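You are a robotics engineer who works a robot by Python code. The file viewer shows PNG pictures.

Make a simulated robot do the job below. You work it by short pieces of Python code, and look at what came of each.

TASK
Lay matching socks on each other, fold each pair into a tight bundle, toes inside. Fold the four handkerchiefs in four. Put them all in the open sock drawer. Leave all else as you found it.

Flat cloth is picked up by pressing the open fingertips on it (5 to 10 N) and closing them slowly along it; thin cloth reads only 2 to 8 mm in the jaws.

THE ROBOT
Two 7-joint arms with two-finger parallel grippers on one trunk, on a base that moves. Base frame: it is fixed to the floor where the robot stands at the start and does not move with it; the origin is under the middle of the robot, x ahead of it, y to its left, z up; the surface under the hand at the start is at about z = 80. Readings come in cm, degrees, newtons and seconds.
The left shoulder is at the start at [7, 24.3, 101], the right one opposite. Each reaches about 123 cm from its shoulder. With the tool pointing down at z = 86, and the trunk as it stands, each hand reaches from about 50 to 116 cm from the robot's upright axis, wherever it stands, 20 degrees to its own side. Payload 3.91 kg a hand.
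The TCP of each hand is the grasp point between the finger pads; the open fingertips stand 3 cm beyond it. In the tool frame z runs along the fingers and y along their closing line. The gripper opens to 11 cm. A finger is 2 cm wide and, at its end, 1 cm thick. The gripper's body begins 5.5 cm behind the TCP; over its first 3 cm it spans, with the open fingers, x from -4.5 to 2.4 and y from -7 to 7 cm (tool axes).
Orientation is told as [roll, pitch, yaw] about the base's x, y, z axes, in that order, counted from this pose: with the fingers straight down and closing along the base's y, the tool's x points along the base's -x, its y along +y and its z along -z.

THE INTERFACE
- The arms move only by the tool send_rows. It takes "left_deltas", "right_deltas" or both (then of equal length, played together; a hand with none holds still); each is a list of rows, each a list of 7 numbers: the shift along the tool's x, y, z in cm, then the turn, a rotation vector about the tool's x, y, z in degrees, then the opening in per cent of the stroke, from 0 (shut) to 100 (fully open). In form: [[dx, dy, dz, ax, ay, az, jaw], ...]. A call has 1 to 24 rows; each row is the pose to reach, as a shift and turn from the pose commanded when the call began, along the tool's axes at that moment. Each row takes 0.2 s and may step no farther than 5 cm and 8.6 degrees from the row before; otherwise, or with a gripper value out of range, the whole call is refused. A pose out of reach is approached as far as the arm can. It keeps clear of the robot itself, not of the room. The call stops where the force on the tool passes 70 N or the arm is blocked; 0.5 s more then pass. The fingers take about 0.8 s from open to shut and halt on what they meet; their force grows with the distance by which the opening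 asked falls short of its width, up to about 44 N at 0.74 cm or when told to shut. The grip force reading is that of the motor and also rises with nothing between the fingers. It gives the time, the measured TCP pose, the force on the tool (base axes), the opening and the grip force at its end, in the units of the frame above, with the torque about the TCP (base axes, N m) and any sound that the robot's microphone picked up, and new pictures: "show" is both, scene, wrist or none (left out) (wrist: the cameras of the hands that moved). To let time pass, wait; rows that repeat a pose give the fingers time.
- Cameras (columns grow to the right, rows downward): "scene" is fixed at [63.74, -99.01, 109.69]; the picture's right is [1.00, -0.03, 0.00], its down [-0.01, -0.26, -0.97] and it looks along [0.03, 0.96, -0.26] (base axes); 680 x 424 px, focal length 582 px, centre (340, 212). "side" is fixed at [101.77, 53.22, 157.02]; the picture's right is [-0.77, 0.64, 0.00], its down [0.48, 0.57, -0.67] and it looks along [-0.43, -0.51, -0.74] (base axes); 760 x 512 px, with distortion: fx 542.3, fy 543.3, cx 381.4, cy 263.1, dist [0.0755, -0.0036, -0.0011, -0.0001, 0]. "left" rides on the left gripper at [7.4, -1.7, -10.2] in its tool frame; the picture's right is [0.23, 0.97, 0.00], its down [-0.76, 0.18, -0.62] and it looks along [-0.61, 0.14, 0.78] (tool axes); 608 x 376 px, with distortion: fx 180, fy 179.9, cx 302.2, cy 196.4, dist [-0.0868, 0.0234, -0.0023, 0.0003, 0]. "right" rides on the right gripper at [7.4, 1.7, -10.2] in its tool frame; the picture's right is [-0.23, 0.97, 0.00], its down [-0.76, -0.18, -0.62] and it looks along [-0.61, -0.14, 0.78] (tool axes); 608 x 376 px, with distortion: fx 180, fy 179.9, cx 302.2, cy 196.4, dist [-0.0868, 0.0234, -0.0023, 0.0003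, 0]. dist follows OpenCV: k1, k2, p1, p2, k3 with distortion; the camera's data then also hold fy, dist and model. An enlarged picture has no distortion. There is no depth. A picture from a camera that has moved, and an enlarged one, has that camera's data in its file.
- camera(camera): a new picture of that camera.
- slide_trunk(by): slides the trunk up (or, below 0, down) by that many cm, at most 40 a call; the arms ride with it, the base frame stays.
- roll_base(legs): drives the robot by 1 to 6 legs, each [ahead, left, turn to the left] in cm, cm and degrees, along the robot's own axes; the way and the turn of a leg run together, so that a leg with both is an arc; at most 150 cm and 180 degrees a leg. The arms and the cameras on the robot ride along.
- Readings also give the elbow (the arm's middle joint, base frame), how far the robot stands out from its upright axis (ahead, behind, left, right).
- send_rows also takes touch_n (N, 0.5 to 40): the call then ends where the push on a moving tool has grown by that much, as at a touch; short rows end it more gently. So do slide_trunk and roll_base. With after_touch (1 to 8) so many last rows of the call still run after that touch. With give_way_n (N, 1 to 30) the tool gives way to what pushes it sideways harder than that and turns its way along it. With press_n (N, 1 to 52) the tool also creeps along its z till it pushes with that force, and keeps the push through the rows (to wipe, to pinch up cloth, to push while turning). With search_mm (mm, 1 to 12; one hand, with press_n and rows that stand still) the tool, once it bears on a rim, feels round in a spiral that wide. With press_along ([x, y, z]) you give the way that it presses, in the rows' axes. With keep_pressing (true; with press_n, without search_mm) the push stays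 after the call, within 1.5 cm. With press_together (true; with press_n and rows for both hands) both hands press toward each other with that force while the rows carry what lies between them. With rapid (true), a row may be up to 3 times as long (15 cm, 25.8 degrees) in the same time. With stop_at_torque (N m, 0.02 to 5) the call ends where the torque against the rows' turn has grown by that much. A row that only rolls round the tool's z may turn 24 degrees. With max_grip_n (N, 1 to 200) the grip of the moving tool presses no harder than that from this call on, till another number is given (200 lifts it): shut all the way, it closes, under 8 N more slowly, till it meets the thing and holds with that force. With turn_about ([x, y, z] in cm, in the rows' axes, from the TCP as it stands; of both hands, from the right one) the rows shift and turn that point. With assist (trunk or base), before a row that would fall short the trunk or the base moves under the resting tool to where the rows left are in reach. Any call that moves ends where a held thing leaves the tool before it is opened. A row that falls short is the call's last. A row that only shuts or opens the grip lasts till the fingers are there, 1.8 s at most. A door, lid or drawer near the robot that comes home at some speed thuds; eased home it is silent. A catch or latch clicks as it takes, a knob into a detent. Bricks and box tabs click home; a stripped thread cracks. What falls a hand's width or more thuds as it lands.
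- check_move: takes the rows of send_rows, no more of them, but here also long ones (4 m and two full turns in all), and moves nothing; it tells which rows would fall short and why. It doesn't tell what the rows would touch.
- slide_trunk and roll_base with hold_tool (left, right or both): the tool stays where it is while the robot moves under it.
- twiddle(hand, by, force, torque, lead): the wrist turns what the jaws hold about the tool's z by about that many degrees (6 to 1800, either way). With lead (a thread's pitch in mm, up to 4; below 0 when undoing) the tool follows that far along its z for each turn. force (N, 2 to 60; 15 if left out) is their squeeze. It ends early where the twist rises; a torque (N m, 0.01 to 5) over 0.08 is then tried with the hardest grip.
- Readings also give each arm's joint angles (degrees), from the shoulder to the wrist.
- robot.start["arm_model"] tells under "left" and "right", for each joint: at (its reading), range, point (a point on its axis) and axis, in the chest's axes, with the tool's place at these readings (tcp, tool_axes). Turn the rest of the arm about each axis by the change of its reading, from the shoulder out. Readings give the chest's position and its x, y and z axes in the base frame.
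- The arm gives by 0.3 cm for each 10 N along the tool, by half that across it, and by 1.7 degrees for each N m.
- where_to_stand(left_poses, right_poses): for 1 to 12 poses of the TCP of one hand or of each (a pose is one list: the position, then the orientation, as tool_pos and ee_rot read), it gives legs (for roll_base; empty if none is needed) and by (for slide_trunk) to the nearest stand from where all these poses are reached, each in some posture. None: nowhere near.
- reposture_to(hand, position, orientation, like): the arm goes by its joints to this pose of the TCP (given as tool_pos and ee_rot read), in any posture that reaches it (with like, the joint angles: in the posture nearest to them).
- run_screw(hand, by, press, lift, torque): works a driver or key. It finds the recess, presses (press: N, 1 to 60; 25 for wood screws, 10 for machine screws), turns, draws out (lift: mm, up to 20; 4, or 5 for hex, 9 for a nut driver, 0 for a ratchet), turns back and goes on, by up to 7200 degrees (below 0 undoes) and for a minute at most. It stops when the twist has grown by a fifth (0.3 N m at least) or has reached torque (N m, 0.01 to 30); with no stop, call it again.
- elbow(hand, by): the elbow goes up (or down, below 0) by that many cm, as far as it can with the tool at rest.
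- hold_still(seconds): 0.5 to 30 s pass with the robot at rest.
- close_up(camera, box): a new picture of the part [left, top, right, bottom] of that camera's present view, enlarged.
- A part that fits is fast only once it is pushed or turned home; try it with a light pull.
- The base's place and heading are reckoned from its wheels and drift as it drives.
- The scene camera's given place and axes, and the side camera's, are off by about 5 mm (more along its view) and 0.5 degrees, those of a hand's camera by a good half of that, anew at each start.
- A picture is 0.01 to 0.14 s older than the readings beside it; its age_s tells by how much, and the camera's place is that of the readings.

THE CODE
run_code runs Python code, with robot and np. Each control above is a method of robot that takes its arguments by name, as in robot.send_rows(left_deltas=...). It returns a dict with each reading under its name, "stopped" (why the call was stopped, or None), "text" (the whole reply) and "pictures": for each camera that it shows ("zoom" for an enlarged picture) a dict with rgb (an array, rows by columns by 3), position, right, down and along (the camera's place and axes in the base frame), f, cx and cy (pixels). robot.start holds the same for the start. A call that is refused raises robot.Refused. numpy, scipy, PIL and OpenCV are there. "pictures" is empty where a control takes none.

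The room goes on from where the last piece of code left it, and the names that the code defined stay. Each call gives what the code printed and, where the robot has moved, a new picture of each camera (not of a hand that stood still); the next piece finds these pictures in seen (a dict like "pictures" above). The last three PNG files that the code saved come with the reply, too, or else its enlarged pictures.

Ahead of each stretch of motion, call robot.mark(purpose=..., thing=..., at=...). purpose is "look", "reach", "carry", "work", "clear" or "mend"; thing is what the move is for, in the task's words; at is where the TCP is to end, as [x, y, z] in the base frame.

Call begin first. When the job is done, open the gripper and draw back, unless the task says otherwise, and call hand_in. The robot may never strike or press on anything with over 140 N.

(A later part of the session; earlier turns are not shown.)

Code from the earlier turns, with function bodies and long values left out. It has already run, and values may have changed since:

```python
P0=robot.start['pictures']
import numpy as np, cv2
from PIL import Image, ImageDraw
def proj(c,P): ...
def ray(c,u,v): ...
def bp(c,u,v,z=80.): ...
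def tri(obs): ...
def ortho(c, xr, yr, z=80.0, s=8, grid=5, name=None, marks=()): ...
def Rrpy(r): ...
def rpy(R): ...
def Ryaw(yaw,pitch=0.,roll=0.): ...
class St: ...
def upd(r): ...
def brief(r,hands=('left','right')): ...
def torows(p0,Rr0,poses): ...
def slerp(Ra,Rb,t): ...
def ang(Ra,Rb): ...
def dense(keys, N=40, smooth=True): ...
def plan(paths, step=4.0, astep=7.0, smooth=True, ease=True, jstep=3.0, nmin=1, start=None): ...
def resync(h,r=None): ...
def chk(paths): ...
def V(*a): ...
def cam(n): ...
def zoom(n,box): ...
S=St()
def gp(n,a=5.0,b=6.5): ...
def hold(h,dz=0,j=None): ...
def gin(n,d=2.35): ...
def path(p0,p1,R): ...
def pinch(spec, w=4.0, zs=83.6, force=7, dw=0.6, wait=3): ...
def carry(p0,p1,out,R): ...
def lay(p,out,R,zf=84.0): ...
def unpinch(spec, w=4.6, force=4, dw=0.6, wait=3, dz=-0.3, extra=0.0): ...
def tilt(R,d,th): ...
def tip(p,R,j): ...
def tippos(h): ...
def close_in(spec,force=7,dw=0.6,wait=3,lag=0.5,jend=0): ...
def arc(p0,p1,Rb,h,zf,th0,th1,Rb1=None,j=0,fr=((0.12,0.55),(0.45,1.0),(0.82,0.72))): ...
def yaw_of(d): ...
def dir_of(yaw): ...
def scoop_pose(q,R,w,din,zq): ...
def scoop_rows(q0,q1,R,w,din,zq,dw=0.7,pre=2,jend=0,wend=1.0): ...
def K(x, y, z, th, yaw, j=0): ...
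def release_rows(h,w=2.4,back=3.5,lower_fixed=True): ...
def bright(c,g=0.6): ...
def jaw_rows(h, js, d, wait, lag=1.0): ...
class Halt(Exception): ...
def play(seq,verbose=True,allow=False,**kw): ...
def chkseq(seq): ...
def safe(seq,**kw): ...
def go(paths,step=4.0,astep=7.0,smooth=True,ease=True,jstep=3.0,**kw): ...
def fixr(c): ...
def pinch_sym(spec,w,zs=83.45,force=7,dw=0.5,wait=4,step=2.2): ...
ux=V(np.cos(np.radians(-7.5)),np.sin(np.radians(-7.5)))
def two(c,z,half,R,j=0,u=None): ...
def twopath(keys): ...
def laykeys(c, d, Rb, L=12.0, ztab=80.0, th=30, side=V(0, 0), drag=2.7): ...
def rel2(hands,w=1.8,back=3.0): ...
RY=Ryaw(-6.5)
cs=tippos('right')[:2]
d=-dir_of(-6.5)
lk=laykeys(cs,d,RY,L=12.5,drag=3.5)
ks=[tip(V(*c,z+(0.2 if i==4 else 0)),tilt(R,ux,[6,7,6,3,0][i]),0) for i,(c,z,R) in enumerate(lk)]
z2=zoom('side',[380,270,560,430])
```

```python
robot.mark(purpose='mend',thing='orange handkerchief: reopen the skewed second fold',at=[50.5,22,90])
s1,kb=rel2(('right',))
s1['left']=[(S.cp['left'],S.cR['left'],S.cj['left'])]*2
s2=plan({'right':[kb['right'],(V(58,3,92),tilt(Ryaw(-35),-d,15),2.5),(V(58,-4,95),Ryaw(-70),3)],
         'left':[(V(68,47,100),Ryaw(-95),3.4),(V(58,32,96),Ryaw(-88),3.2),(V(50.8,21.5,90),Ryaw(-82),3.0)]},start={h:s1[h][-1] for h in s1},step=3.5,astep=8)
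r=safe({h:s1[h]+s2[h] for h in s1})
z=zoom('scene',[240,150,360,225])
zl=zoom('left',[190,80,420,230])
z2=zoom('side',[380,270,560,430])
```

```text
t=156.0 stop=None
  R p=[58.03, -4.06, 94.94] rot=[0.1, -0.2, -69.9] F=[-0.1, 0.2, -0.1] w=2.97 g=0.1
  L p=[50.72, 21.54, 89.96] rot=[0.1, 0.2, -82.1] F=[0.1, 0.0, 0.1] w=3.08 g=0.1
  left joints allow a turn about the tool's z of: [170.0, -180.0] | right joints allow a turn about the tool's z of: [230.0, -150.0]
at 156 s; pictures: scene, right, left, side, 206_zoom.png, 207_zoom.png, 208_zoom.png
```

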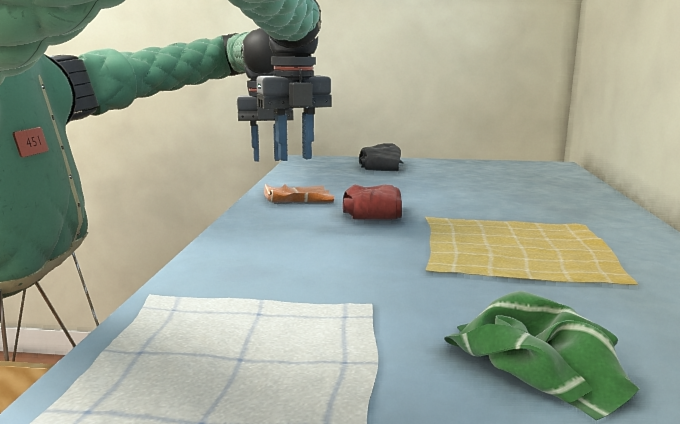

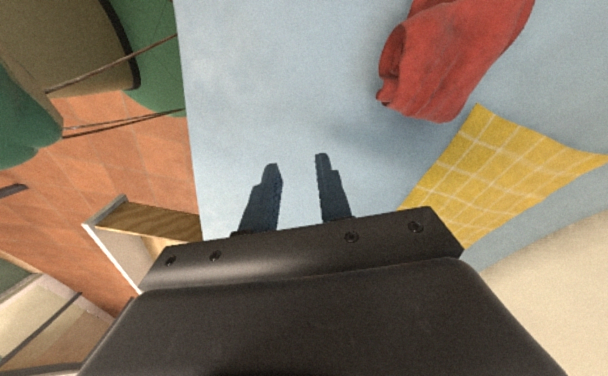

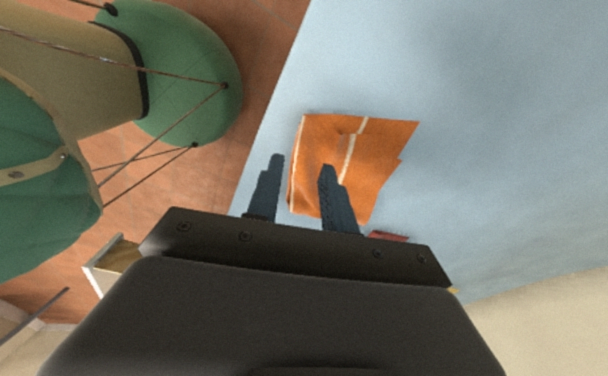

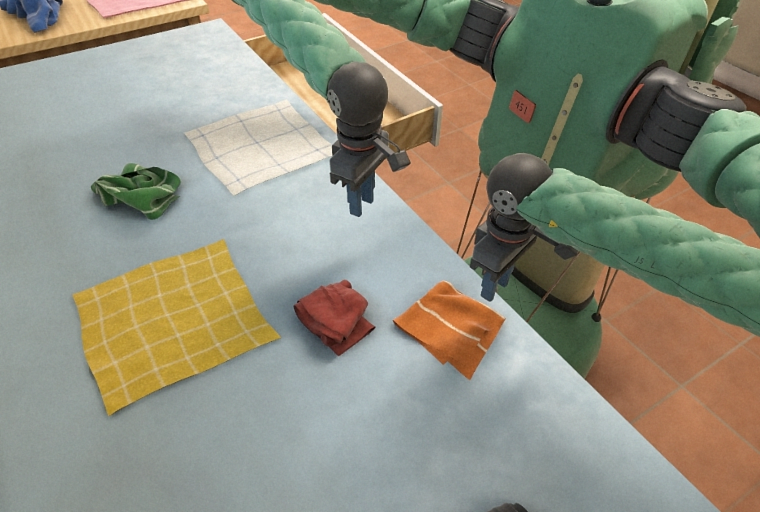

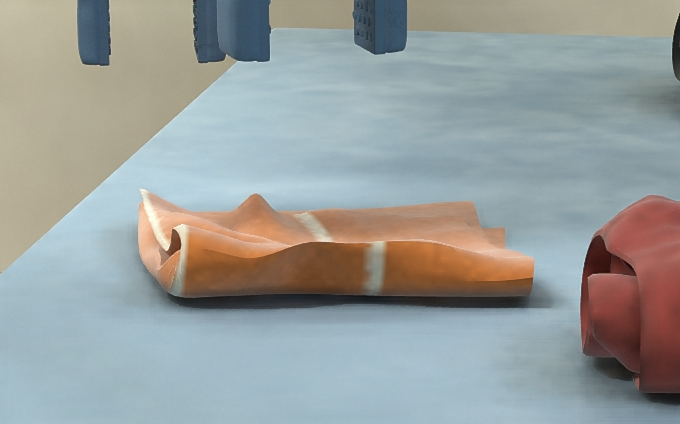

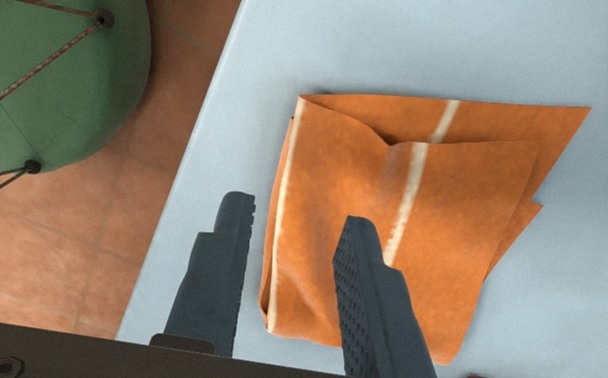

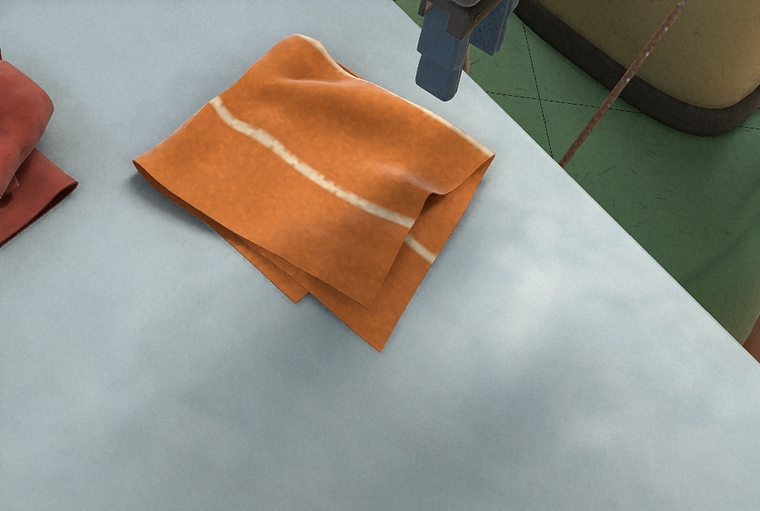

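```python
print(tri([(zl,299,96),(z2,494,155)]))
print(tri([(zl,591,107),(z2,381,351)]))
print(tri([(zl,542,141),(z2,371,310)]))
print(tri([(zl,542,204),(z2,297,303)]))
print(tri([(zl,299,96),(z,141,189)]),tri([(zl,293,117),(z,138,205)]),tri([(zl,591,107),(z,474,202)]))
z3=zoom('left',[270,100,370,165])
z4=zoom('scene',[250,165,320,210])
```

```text
(array([49.83514905, 24.3361402 , 81.15926903]), [array([ 0.2, -1.6]), array([-0.9, -0.7])])
(array([62.37916566, 28.26321175, 79.78886645]), [array([ 0.4, -1.2]), array([-0.8, -0.6])])
(array([61.18978593, 26.32986815, 80.03193424]), [array([ 0.8, -2.2]), array([-1.5, -1.3])])
(array([63.63326161, 23.60019319, 79.75964272]), [array([ 0.2, -0.5]), array([-0.3, -0.4])])
(array([50.19149447, 24.66040396, 82.64909542]), [array([12.3,  3.5]), array([-12.7,   1.2])]) (array([50.22133804, 23.74278607, 82.23467216]), [array([10. ,  2.8]), array([-11. ,   1.1])]) (array([62.72086517, 28.33543541, 80.78390188]), [array([20.3,  6.6]), array([-17.2,  12.6])])
at 156 s; pictures: 210_zoom.png, 211_zoom.png
```

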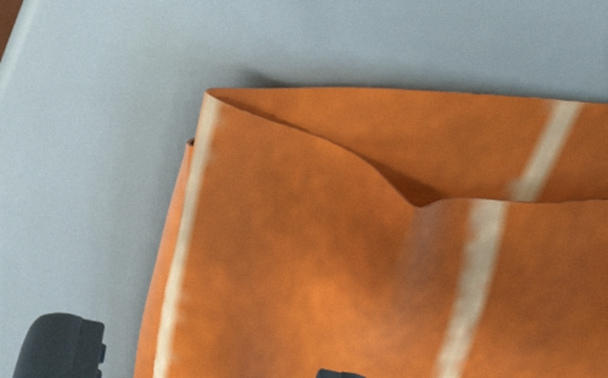

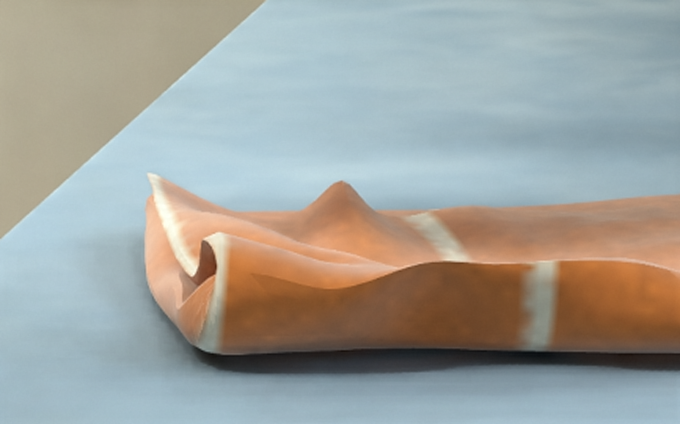

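```python
Rk=Ryaw(-82); ck=V(52.5,22.6); dk=dir_of(-82)
s=plan({'left':[tip(V(*ck,82.5),Rk,3.0),tip(V(*ck,80.8),Rk,3.0)],'right':[(V(61,-15,96),Ryaw(-85),3),(V(62,-26,96),Ryaw(-97),3)]},step=3)
r=safe(s,verbose=False)
r=play({'left':jaw_rows('left',[2.5,2.0,1.5,0,0],-dk,4,0.6)},press_n=5)
p0=tippos('left')
r=go({'left':[tip(p0+V(0,-1,3),Rk,0),tip(p0+V(0.3,-4.5,7),Rk,0)]},step=1.8)
z=zoom('scene',[230,130,370,220])
zl=zoom('left',[190,60,420,230])
z2=zoom('side',[380,250,560,410])
```

```text
t=161.7 stop=None
  L p=[51.17, 22.47, 83.26] rot=[0.4, 0.3, -82.3] F=[1.3, -0.1, 4.2] w=0.2 g=43.8
  left joints allow a turn about the tool's z of: [160.0, -170.0]
t=163.4 stop=None
  L p=[51.52, 18.06, 90.26] rot=[-0.3, -0.1, -81.7] F=[0.0, -0.3, 0.0] w=0.2 g=43.7
  left joints allow a turn about the tool's z of: [170.0, -170.0]
at 163 s; pictures: scene, right, left, side, 217_zoom.png, 218_zoom.png, 219_zoom.png
```

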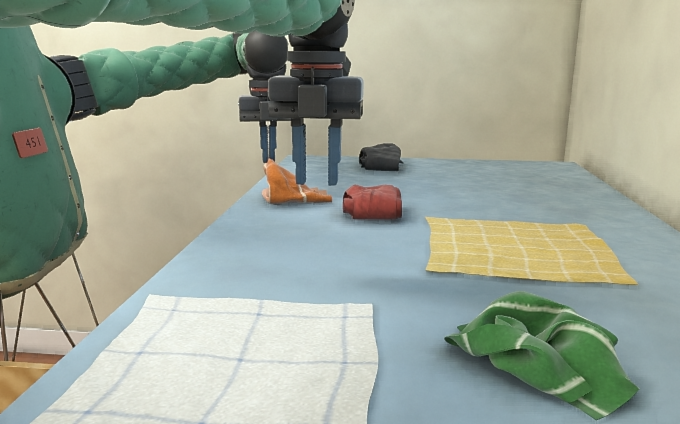

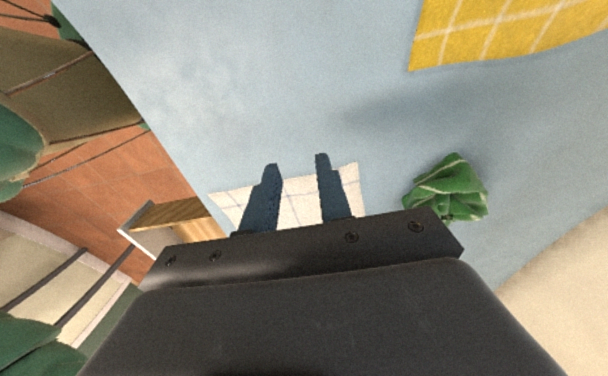

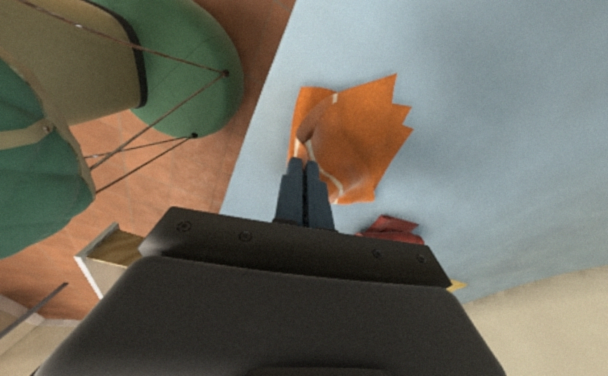

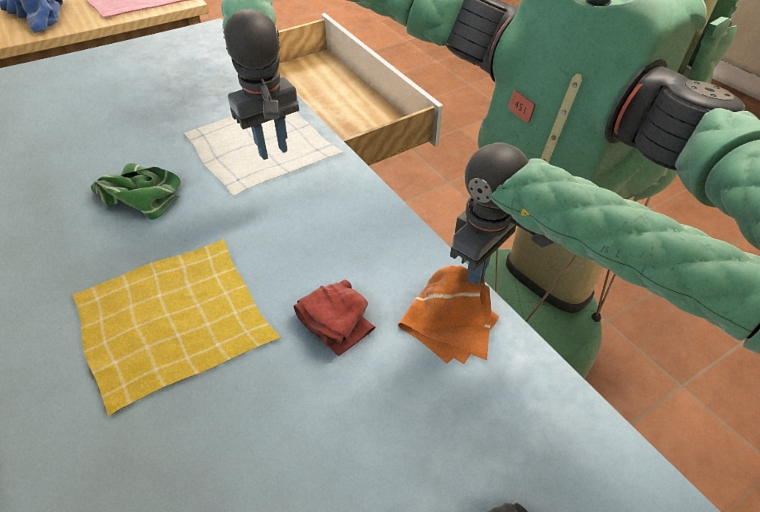

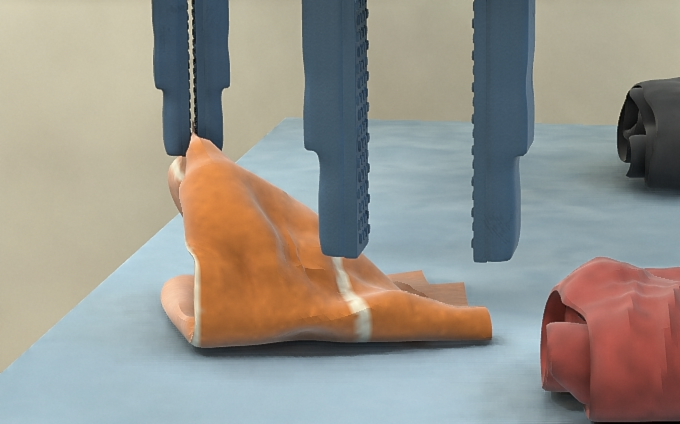

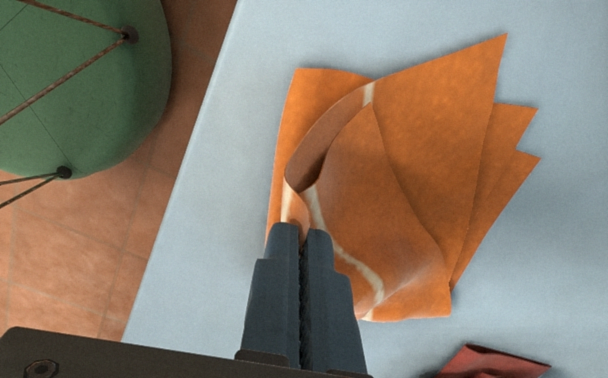

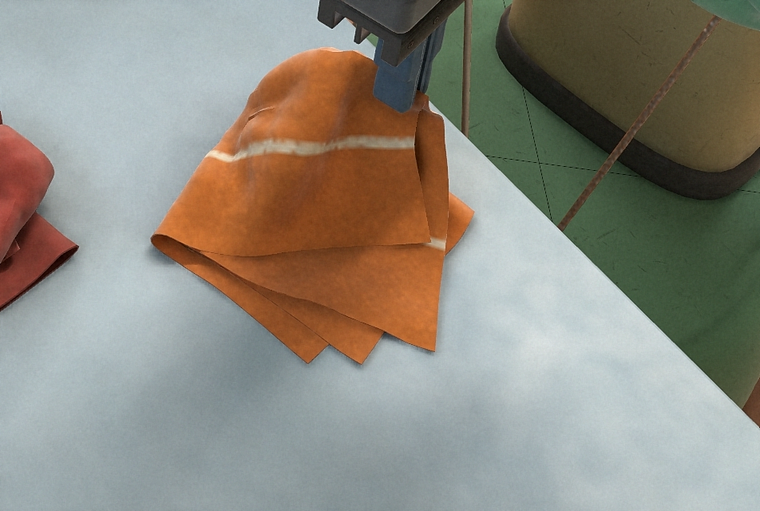

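```python
dm=V(0.12,-0.99)
ks=[tip(V(52.3,11,91),tilt(Rk,-dm,6),0),tip(V(53.5,4,89),tilt(Rk,-dm,14),0),tip(V(54.3,-0.5,85),tilt(Rk,-dm,20),0),tip(V(54.6,-2.0,82),tilt(Rk,-dm,22),0)]
r=go({'left':ks},step=2.0)
zl=zoom('left',[150,0,460,230])
z2=zoom('side',[340,220,560,410])
```

```text
t=166.7 stop=None
  L p=[54.84, -3.12, 84.75] rot=[0.1, 22.0, -81.8] F=[0.8, 0.0, 0.0] w=0.2 g=43.9
  left joints allow a turn about the tool's z of: [190.0, -190.0]
at 167 s; pictures: scene, left, side, 223_zoom.png, 224_zoom.png
```

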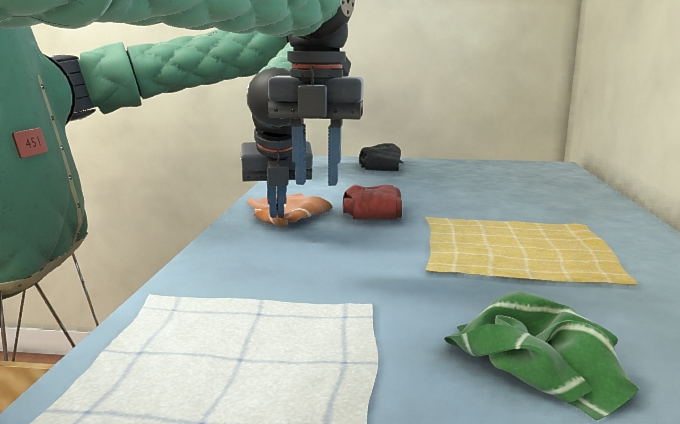

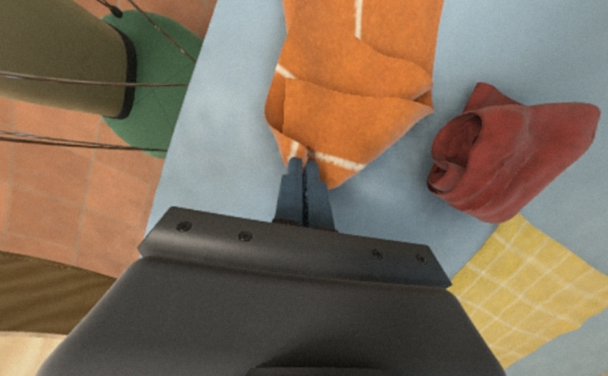

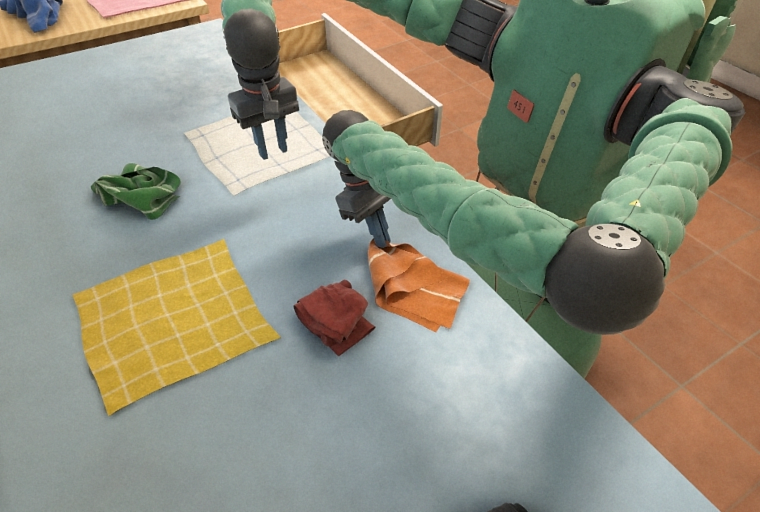

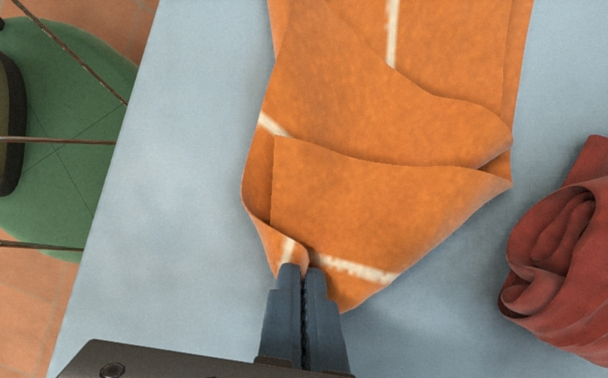

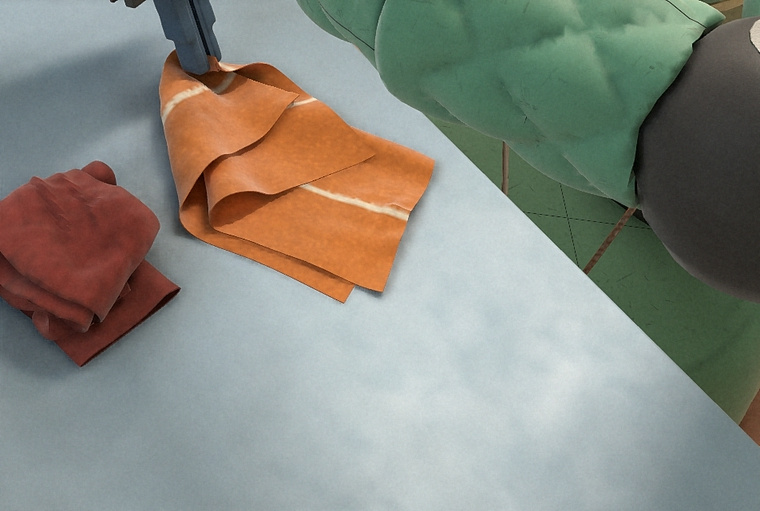

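```python
Rc=S.cR['left']; tp=S.cp['left']+3*Rc[:,2]
pl=tip(tp,Rc,2.2)
s1={'left':[pl,pl],'right':[hold('right')]*2}
s2=plan({'left':[tip(tp-3.5*Rc[:,2],Rc,2.2),(V(53,8,92),Ryaw(-82),2.6),(V(51.5,18,90),Ryaw(-82),2.6)],
         'right':[(V(61.5,-25.5,96),Ryaw(-96),3),(V(58,-16,94),Ryaw(-90),2.8),(V(54,-3,91),Ryaw(-82),2.6)]},start={h:s1[h][-1] for h in s1},step=3.2)
r=safe({h:s1[h]+s2[h] for h in s1})
zr=fixr(zoom('right',[190,20,420,230]))
zl=zoom('left',[190,60,420,230])
z2=zoom('side',[350,220,500,350])
```

```text
t=170.7 stop=None
  L p=[51.52, 18.05, 89.95] rot=[-0.7, -0.2, -81.7] F=[0.1, -0.3, -0.2] w=2.49 g=0.0
  R p=[54.03, -3.09, 91.0] rot=[-0.2, -0.1, -81.8] F=[0.0, 0.2, -0.1] w=2.68 g=0.0
  left joints allow a turn about the tool's z of: [170.0, -170.0] | right joints allow a turn about the tool's z of: [210.0, -160.0]
at 171 s; pictures: scene, right, left, side, 228_zoom.png, 229_zoom.png, 230_zoom.png
```

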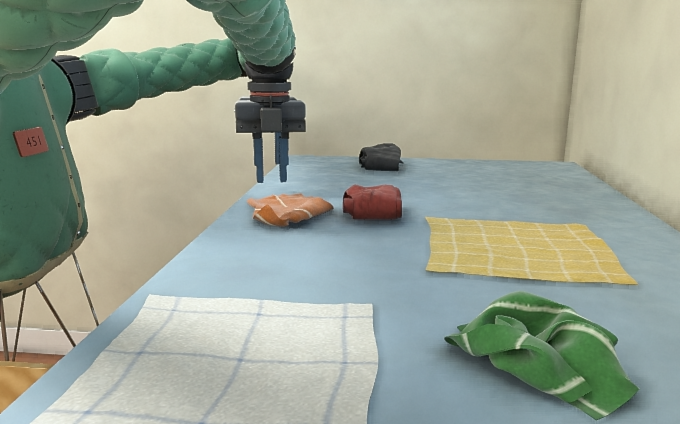

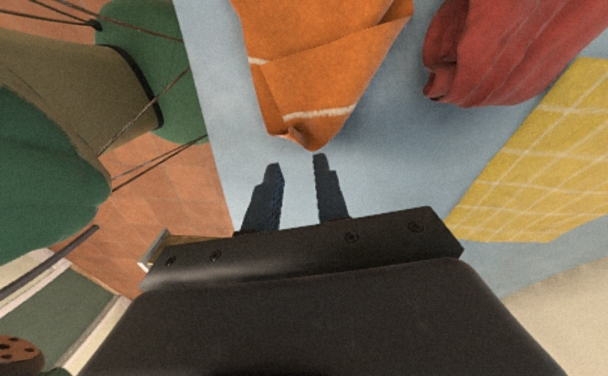

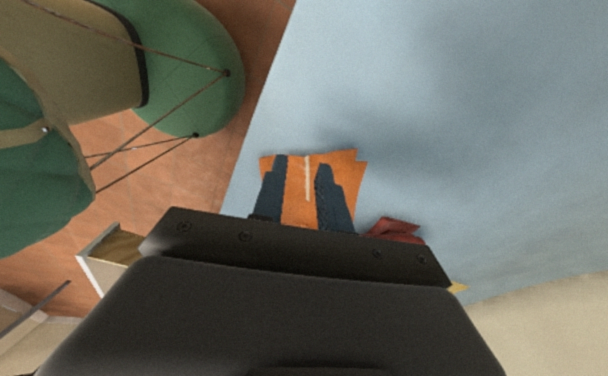

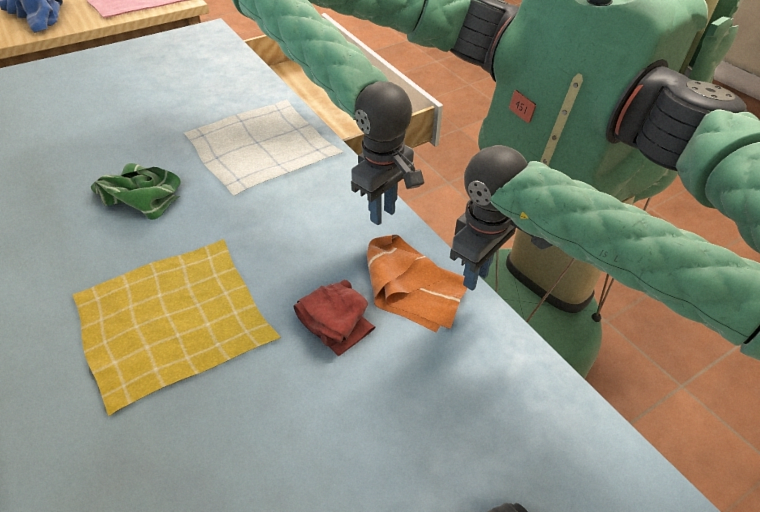

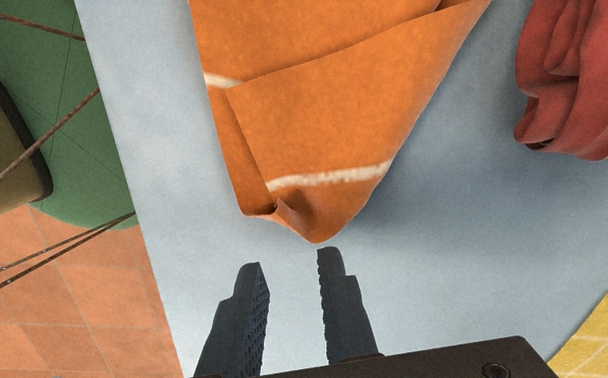

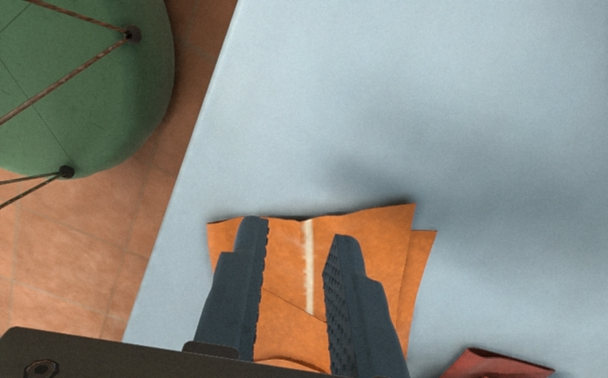

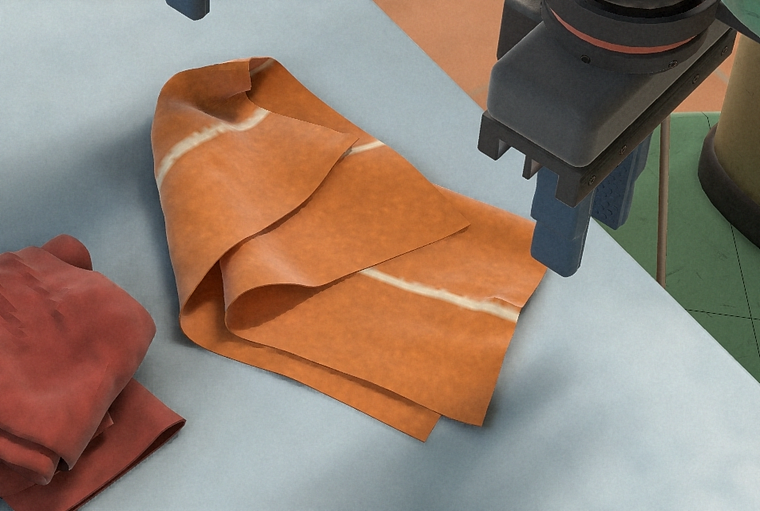

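```python
SB=V(-0.45,0.05,0)   # side camera bias on the table, from comparisons with the hand cameras
for n,uv,zz in [('BL',(487,426),80.5),('BL_long',(330,362),80.5),('BL_short',(520,315),80.5),('BR',(470,226),80.7),('BR_long',(340,278),81.2),('BR_short',(385,145),80.9),('TR',(357,136),81.2),('TL',(428,441),80.2)]:
    print(n,np.round(bp(z2,*uv,zz)+SB,1))
print(np.round(bp(zl,416,203,80.5),1),np.round(bp(zl,437,230,80.2),1),np.round(bp(zr,225,90,81.2),1))
ortho(z2,(44,68),(-6,28),z=80.7,s=28,grid=2,name='a.png')
```

```text
BL [57.5 19.8 80.5]
BL_long [60.4 12.8 80.5]
BL_short [52.  16.4 80.5]
BR [50.1 11.3 80.7]
BR_long [57.2 10.  81.2]
BR_short [49.8  5.1 80.9]
TR [50.6  4.  81.2]
TL [59.8 18.6 80.2]
[57.8 19.4 80.5] [60.  18.4 80.2] [51.1  4.3 81.2]
at 171 s; pictures: a.png
```

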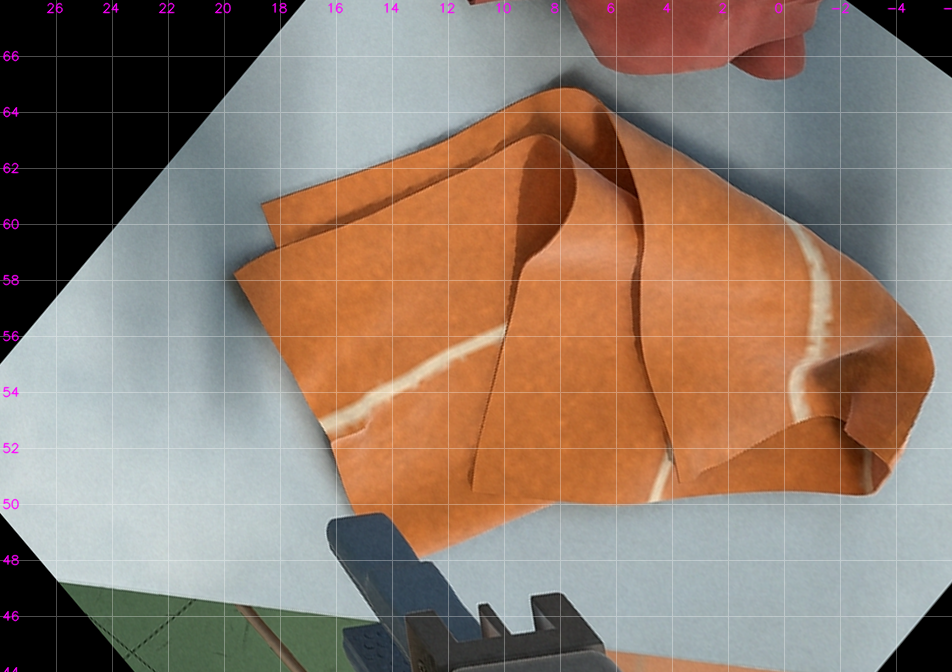

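```python
cR_=V(51.7,8.6); Rr=Ryaw(-10); Rl=Ryaw(-68)
s=plan({'left':[(V(55,26,92),Ryaw(-75),2.6),(V(57.5,28,92),Rl,2.6),(V(57.5,28,92),Rl,2.6)],'right':[(V(53,1,90.5),Ryaw(-45),2.6),tip(V(*cR_,83.5),Rr,2.6),tip(V(*cR_,80.7),Rr,2.6)]},step=2.5,astep=8)
r=safe(s,verbose=False)
zr=fixr(zoom('right',[220,90,380,220]))
r=play({'right':jaw_rows('right',[2.1,1.6,1.2,0,0],dir_of(-10)*-1,4,0.6)},press_n=5.5)
p0=tippos('right')
ks=[tip(p0+V(0.3,-1,3.5),Ryaw(-5),0),tip(p0+V(3,-6,7),Ryaw(30),0),tip(V(58,-4,86),Ryaw(68),0)]
s=plan({'right':ks,'left':[(V(57.5,27.5,92),Rl,2.6),(V(57,23,90.5),Rl,2.6),(V(56.4,18,88.5),Rl,2.6)]},step=2.5,astep=8)
r=safe(s)
zl=zoom('left',[200,70,420,230])
z2=zoom('side',[330,200,500,350])
```

```text
t=176.4 stop=None
  R p=[51.59, 7.5, 83.21] rot=[0.1, 0.2, -9.9] F=[-0.2, 1.5, 3.6] w=0.07 g=0.4
  right joints allow a turn about the tool's z of: [290.0, -100.0]
t=179.3 stop=None
  R p=[57.91, -4.05, 88.96] rot=[-0.4, 0.1, 68.1] F=[0.0, 0.3, 0.2] w=0.04 g=0.1
  L p=[56.39, 18.13, 88.46] rot=[-0.4, -0.2, -67.7] F=[-0.1, -0.3, 0.1] w=2.49 g=0.0
  left joints allow a turn about the tool's z of: [180.0, -160.0] | right joints allow a turn about the tool's z of: [360.0, -10.0]
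at 179 s; pictures: scene, right, left, side, 234_zoom.png, 238_zoom.png, 239_zoom.png
```

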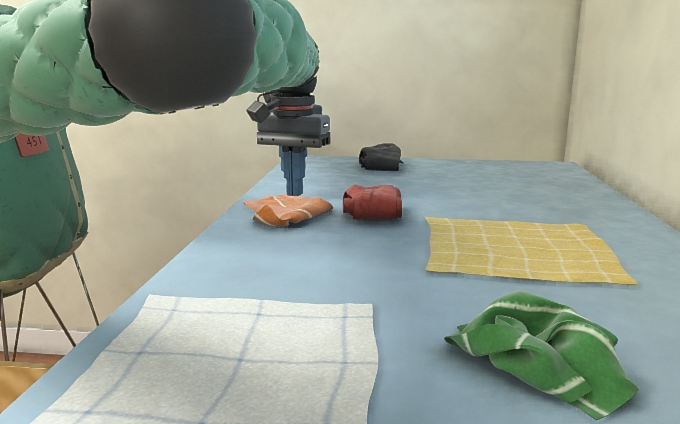

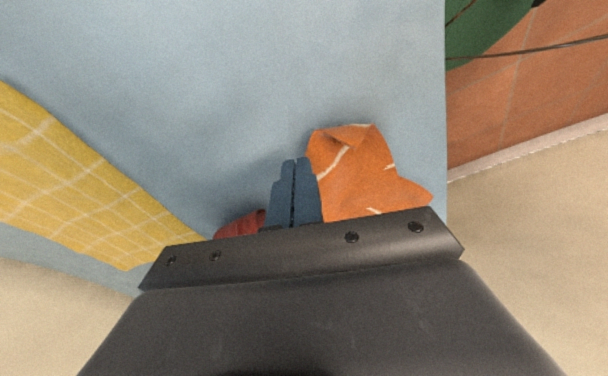

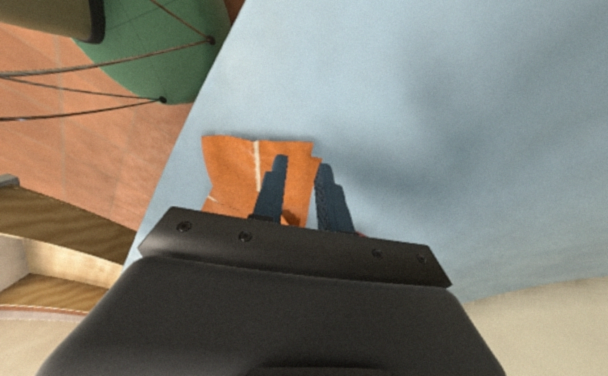

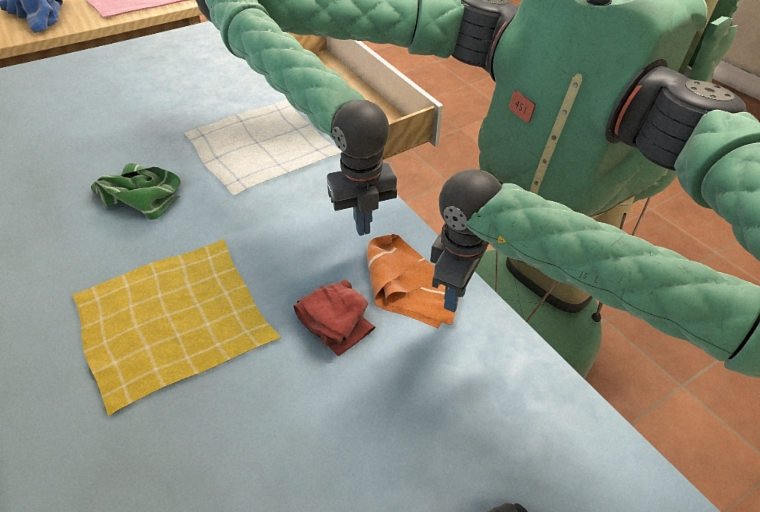

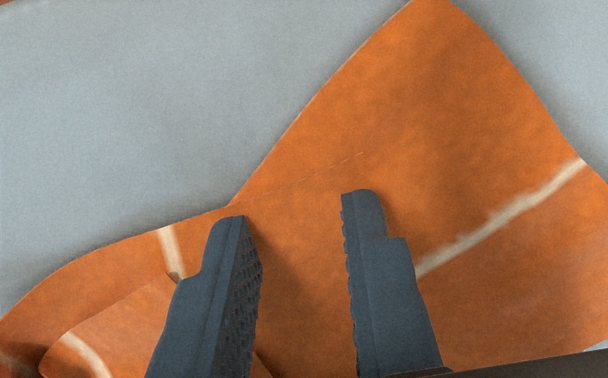

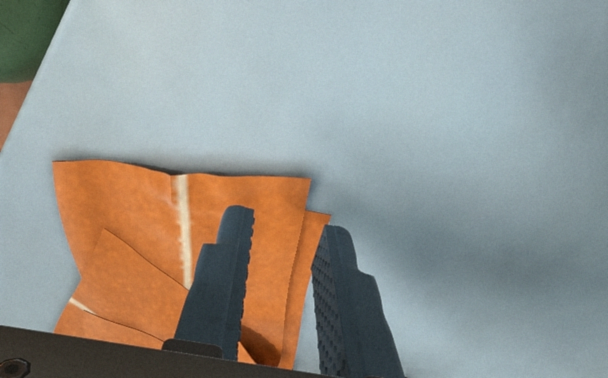

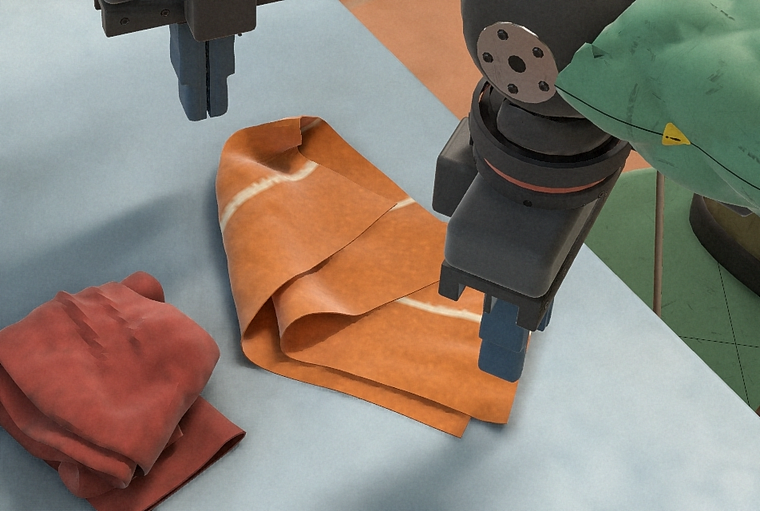

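```python
for n,uv,zz in [('BR',(104,229),80.7),('BR_long',(188,290),81.0),('BR_short',(70,298),80.9),('BL',(310,178),80.5),('BL_long',(290,290),80.5),('BL_short',(180,174),80.6)]:
    print(n,np.round(bp(zl,*uv,zz),1))
a=P0['scene']['rgb'].astype(int);b=seen['scene']['rgb'].astype(int)
Image.fromarray(np.clip(np.abs(a-b)*3,0,255).astype(np.uint8)[280:,:400]).resize((1200,432)).save('a.png')
```

```text
BR [50.3 10.9 80.7]
BR_long [55.4 10.2 81. ]
BR_short [50.3  5.7 80.9]
BL [57.2 19.  80.5]
BL_long [60.2 13.2 80.5]
BL_short [52.2 15.7 80.6]
at 179 s; pictures: a.png
```

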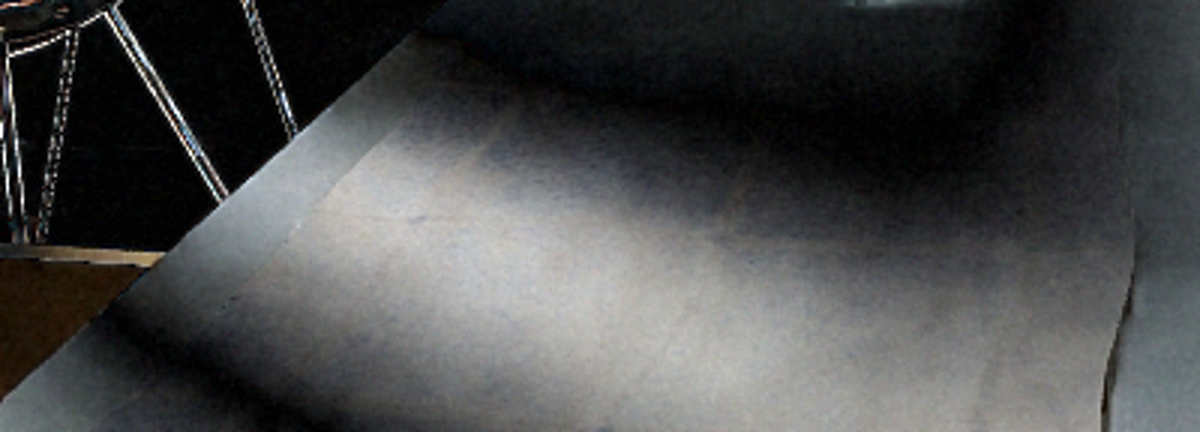

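```python
Rr=Ryaw(-8); cR_=V(50.3,10.9)+1.9*V(0.99,-0.14)-2.85*dir_of(-8)
s=plan({'left':[(V(57,24,91),Rl,3),(V(57.5,28,92),Rl,3.8),(V(57.5,28,92),Rl,3.8)],'right':[(V(55,2,89.5),Ryaw(25),3.5),tip(V(*cR_,83.5),Rr,3.5),tip(V(*cR_,80.45),Rr,3.5)]},step=2.5,astep=8)
r=safe(s,verbose=False)
r=play({'right':jaw_rows('right',[3.05,2.6,2.15,1.7,1.25,0,0],V(0,0),5)},press_n=10)
zr=fixr(zoom('right',[220,90,380,220]))
```

```text
t=189.5 stop=None
  R p=[51.72, 7.78, 83.19] rot=[0.1, -0.1, -8.1] F=[-0.2, 0.0, 10.2] w=0.37 g=8.0
  right joints allow a turn about the tool's z of: [290.0, -100.0]
at 190 s; pictures: scene, right, left, side, 244_zoom.png
```

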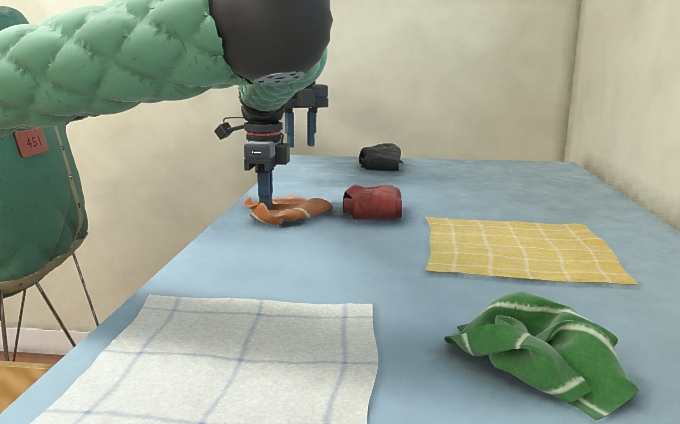

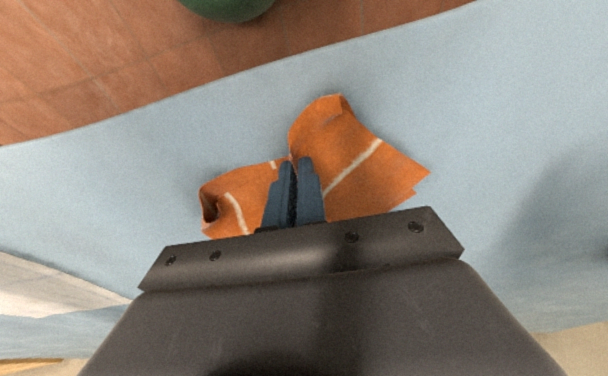

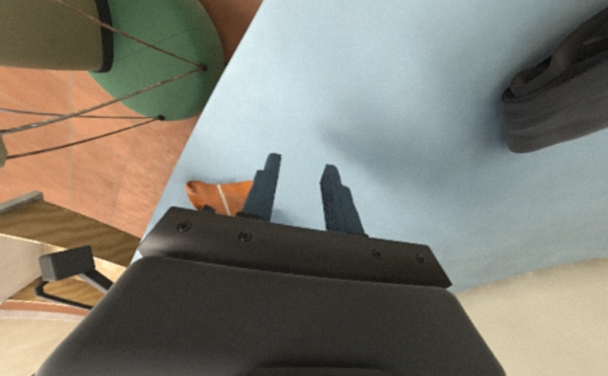

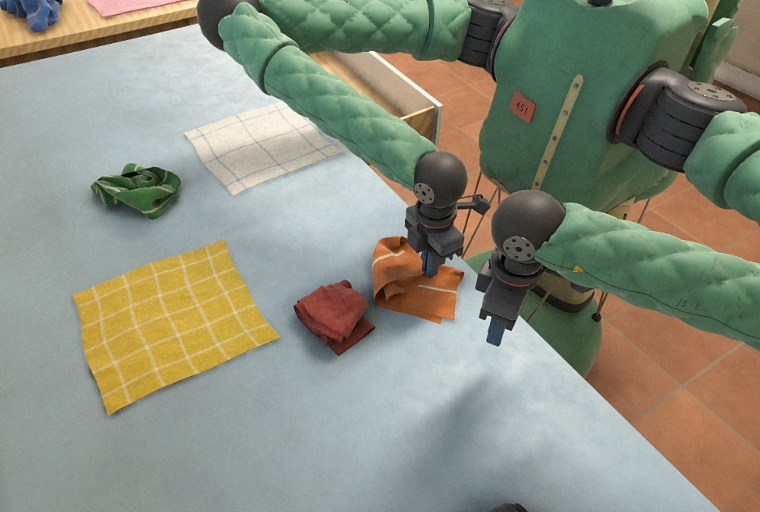

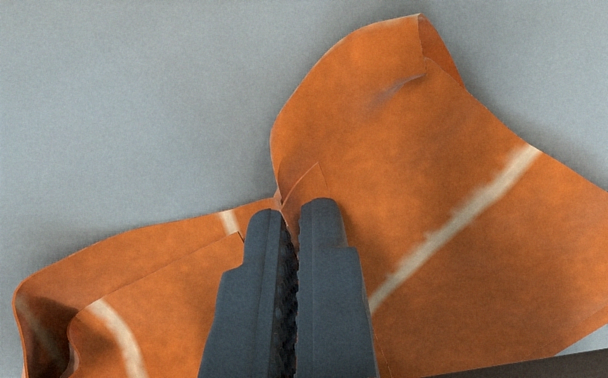

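```python
p0=tippos('right')
r=go({'right':[tip(p0+V(1,-0.5,4.5),Rr,0)]},step=1.8)
z=zoom('scene',[220,150,360,240])
z2=zoom('side',[350,210,500,350])
zr=fixr(zoom('right',[170,60,450,240]))
```

```text
t=190.9 stop=None
  R p=[52.71, 7.34, 87.59] rot=[-0.5, -0.1, -8.0] F=[-0.1, 0.2, -0.3] w=0.33 g=6.6
  right joints allow a turn about the tool's z of: [300.0, -100.0]
at 191 s; pictures: scene, right, side, 248_zoom.png, 249_zoom.png, 250_zoom.png
```

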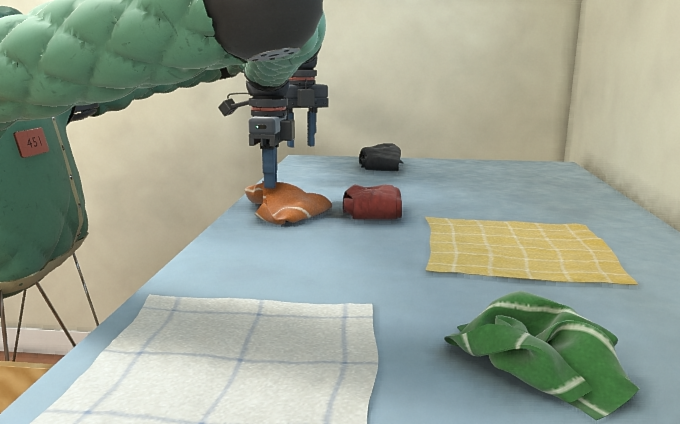

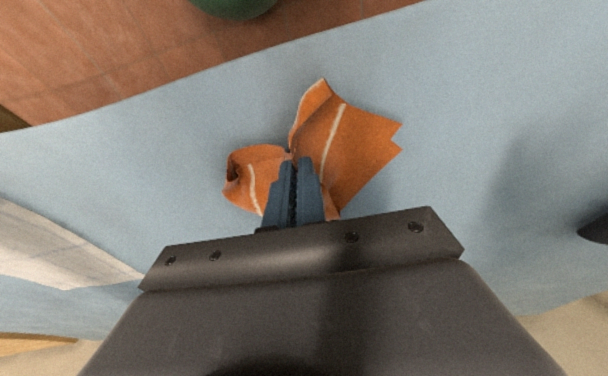

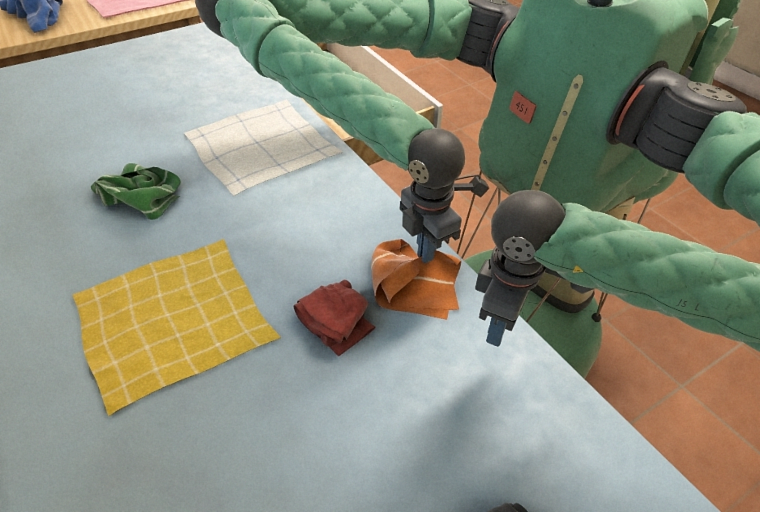

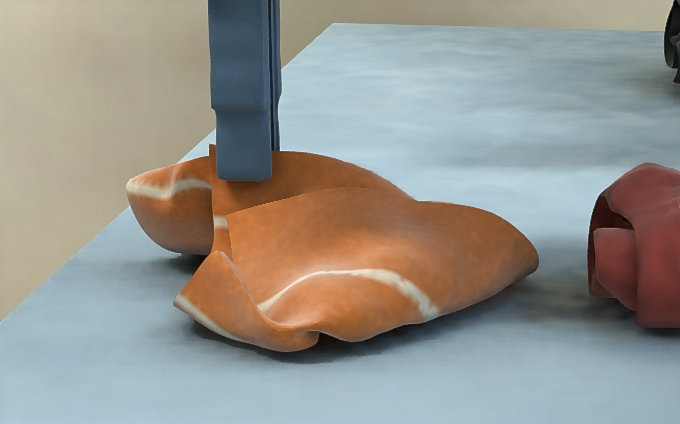

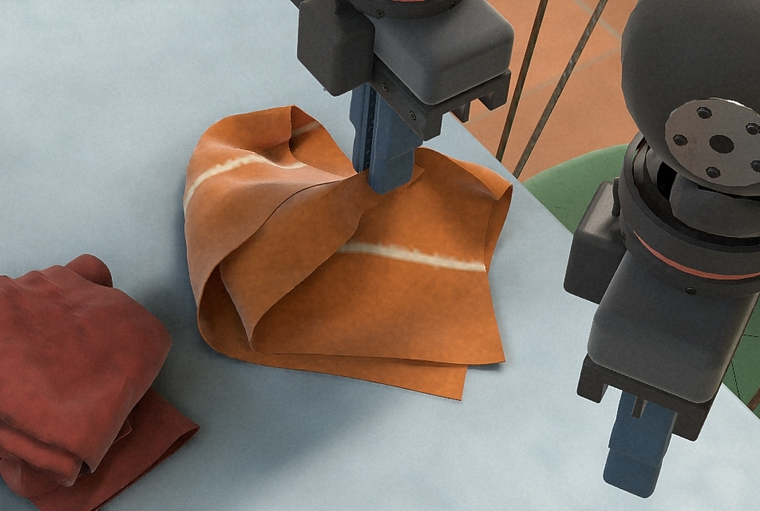

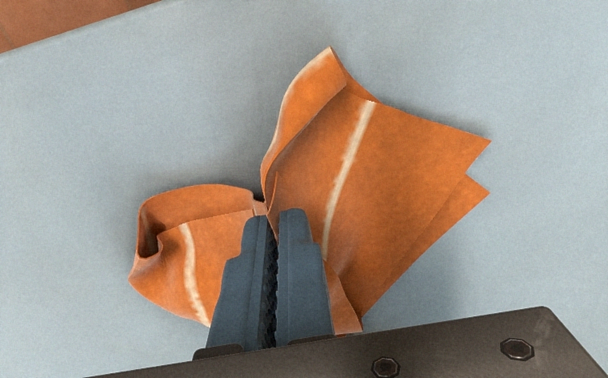

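```python
for n,a,b in [('BL',(505,362),(490,141)),('TL',(462,401),(490,193)),('Bstripe',(486,269),(376,103)),('creaseEnd',(512,185),(331,47))]:
    p,e=tri([(z2,*a),(zr,*b)]); print(n,np.round(p,1),e, np.round(bp(zr,*b,80.4),1),np.round(bp(z2,*a,80.4)+SB,1))
ortho(z2,(42,68),(-6,24),z=80.4,s=28,grid=2,name='a.png')
```

```text
BL [54.  17.5 80.4] [array([-0.5, -0.1]), array([ 0.4, -0.5])] [54.  17.5 80.4] [53.6 17.6 80.4]
TL [57.  17.7 80. ] [array([-1.1, -0.3]), array([ 0.8, -0.8])] [56.8 17.4 80.4] [56.8 17.9 80.4]
Bstripe [50.5 12.8 80.3] [array([0.4, 0. ]), array([-0.3,  0.4])] [50.4 12.8 80.4] [50.1 12.9 80.4]
creaseEnd [47.5 11.3 83.2] [array([1.4, 0.2]), array([-1.3,  2.1])] [47.7 11.5 80.4] [45.   9.7 80.4]
at 191 s; pictures: a.png
```

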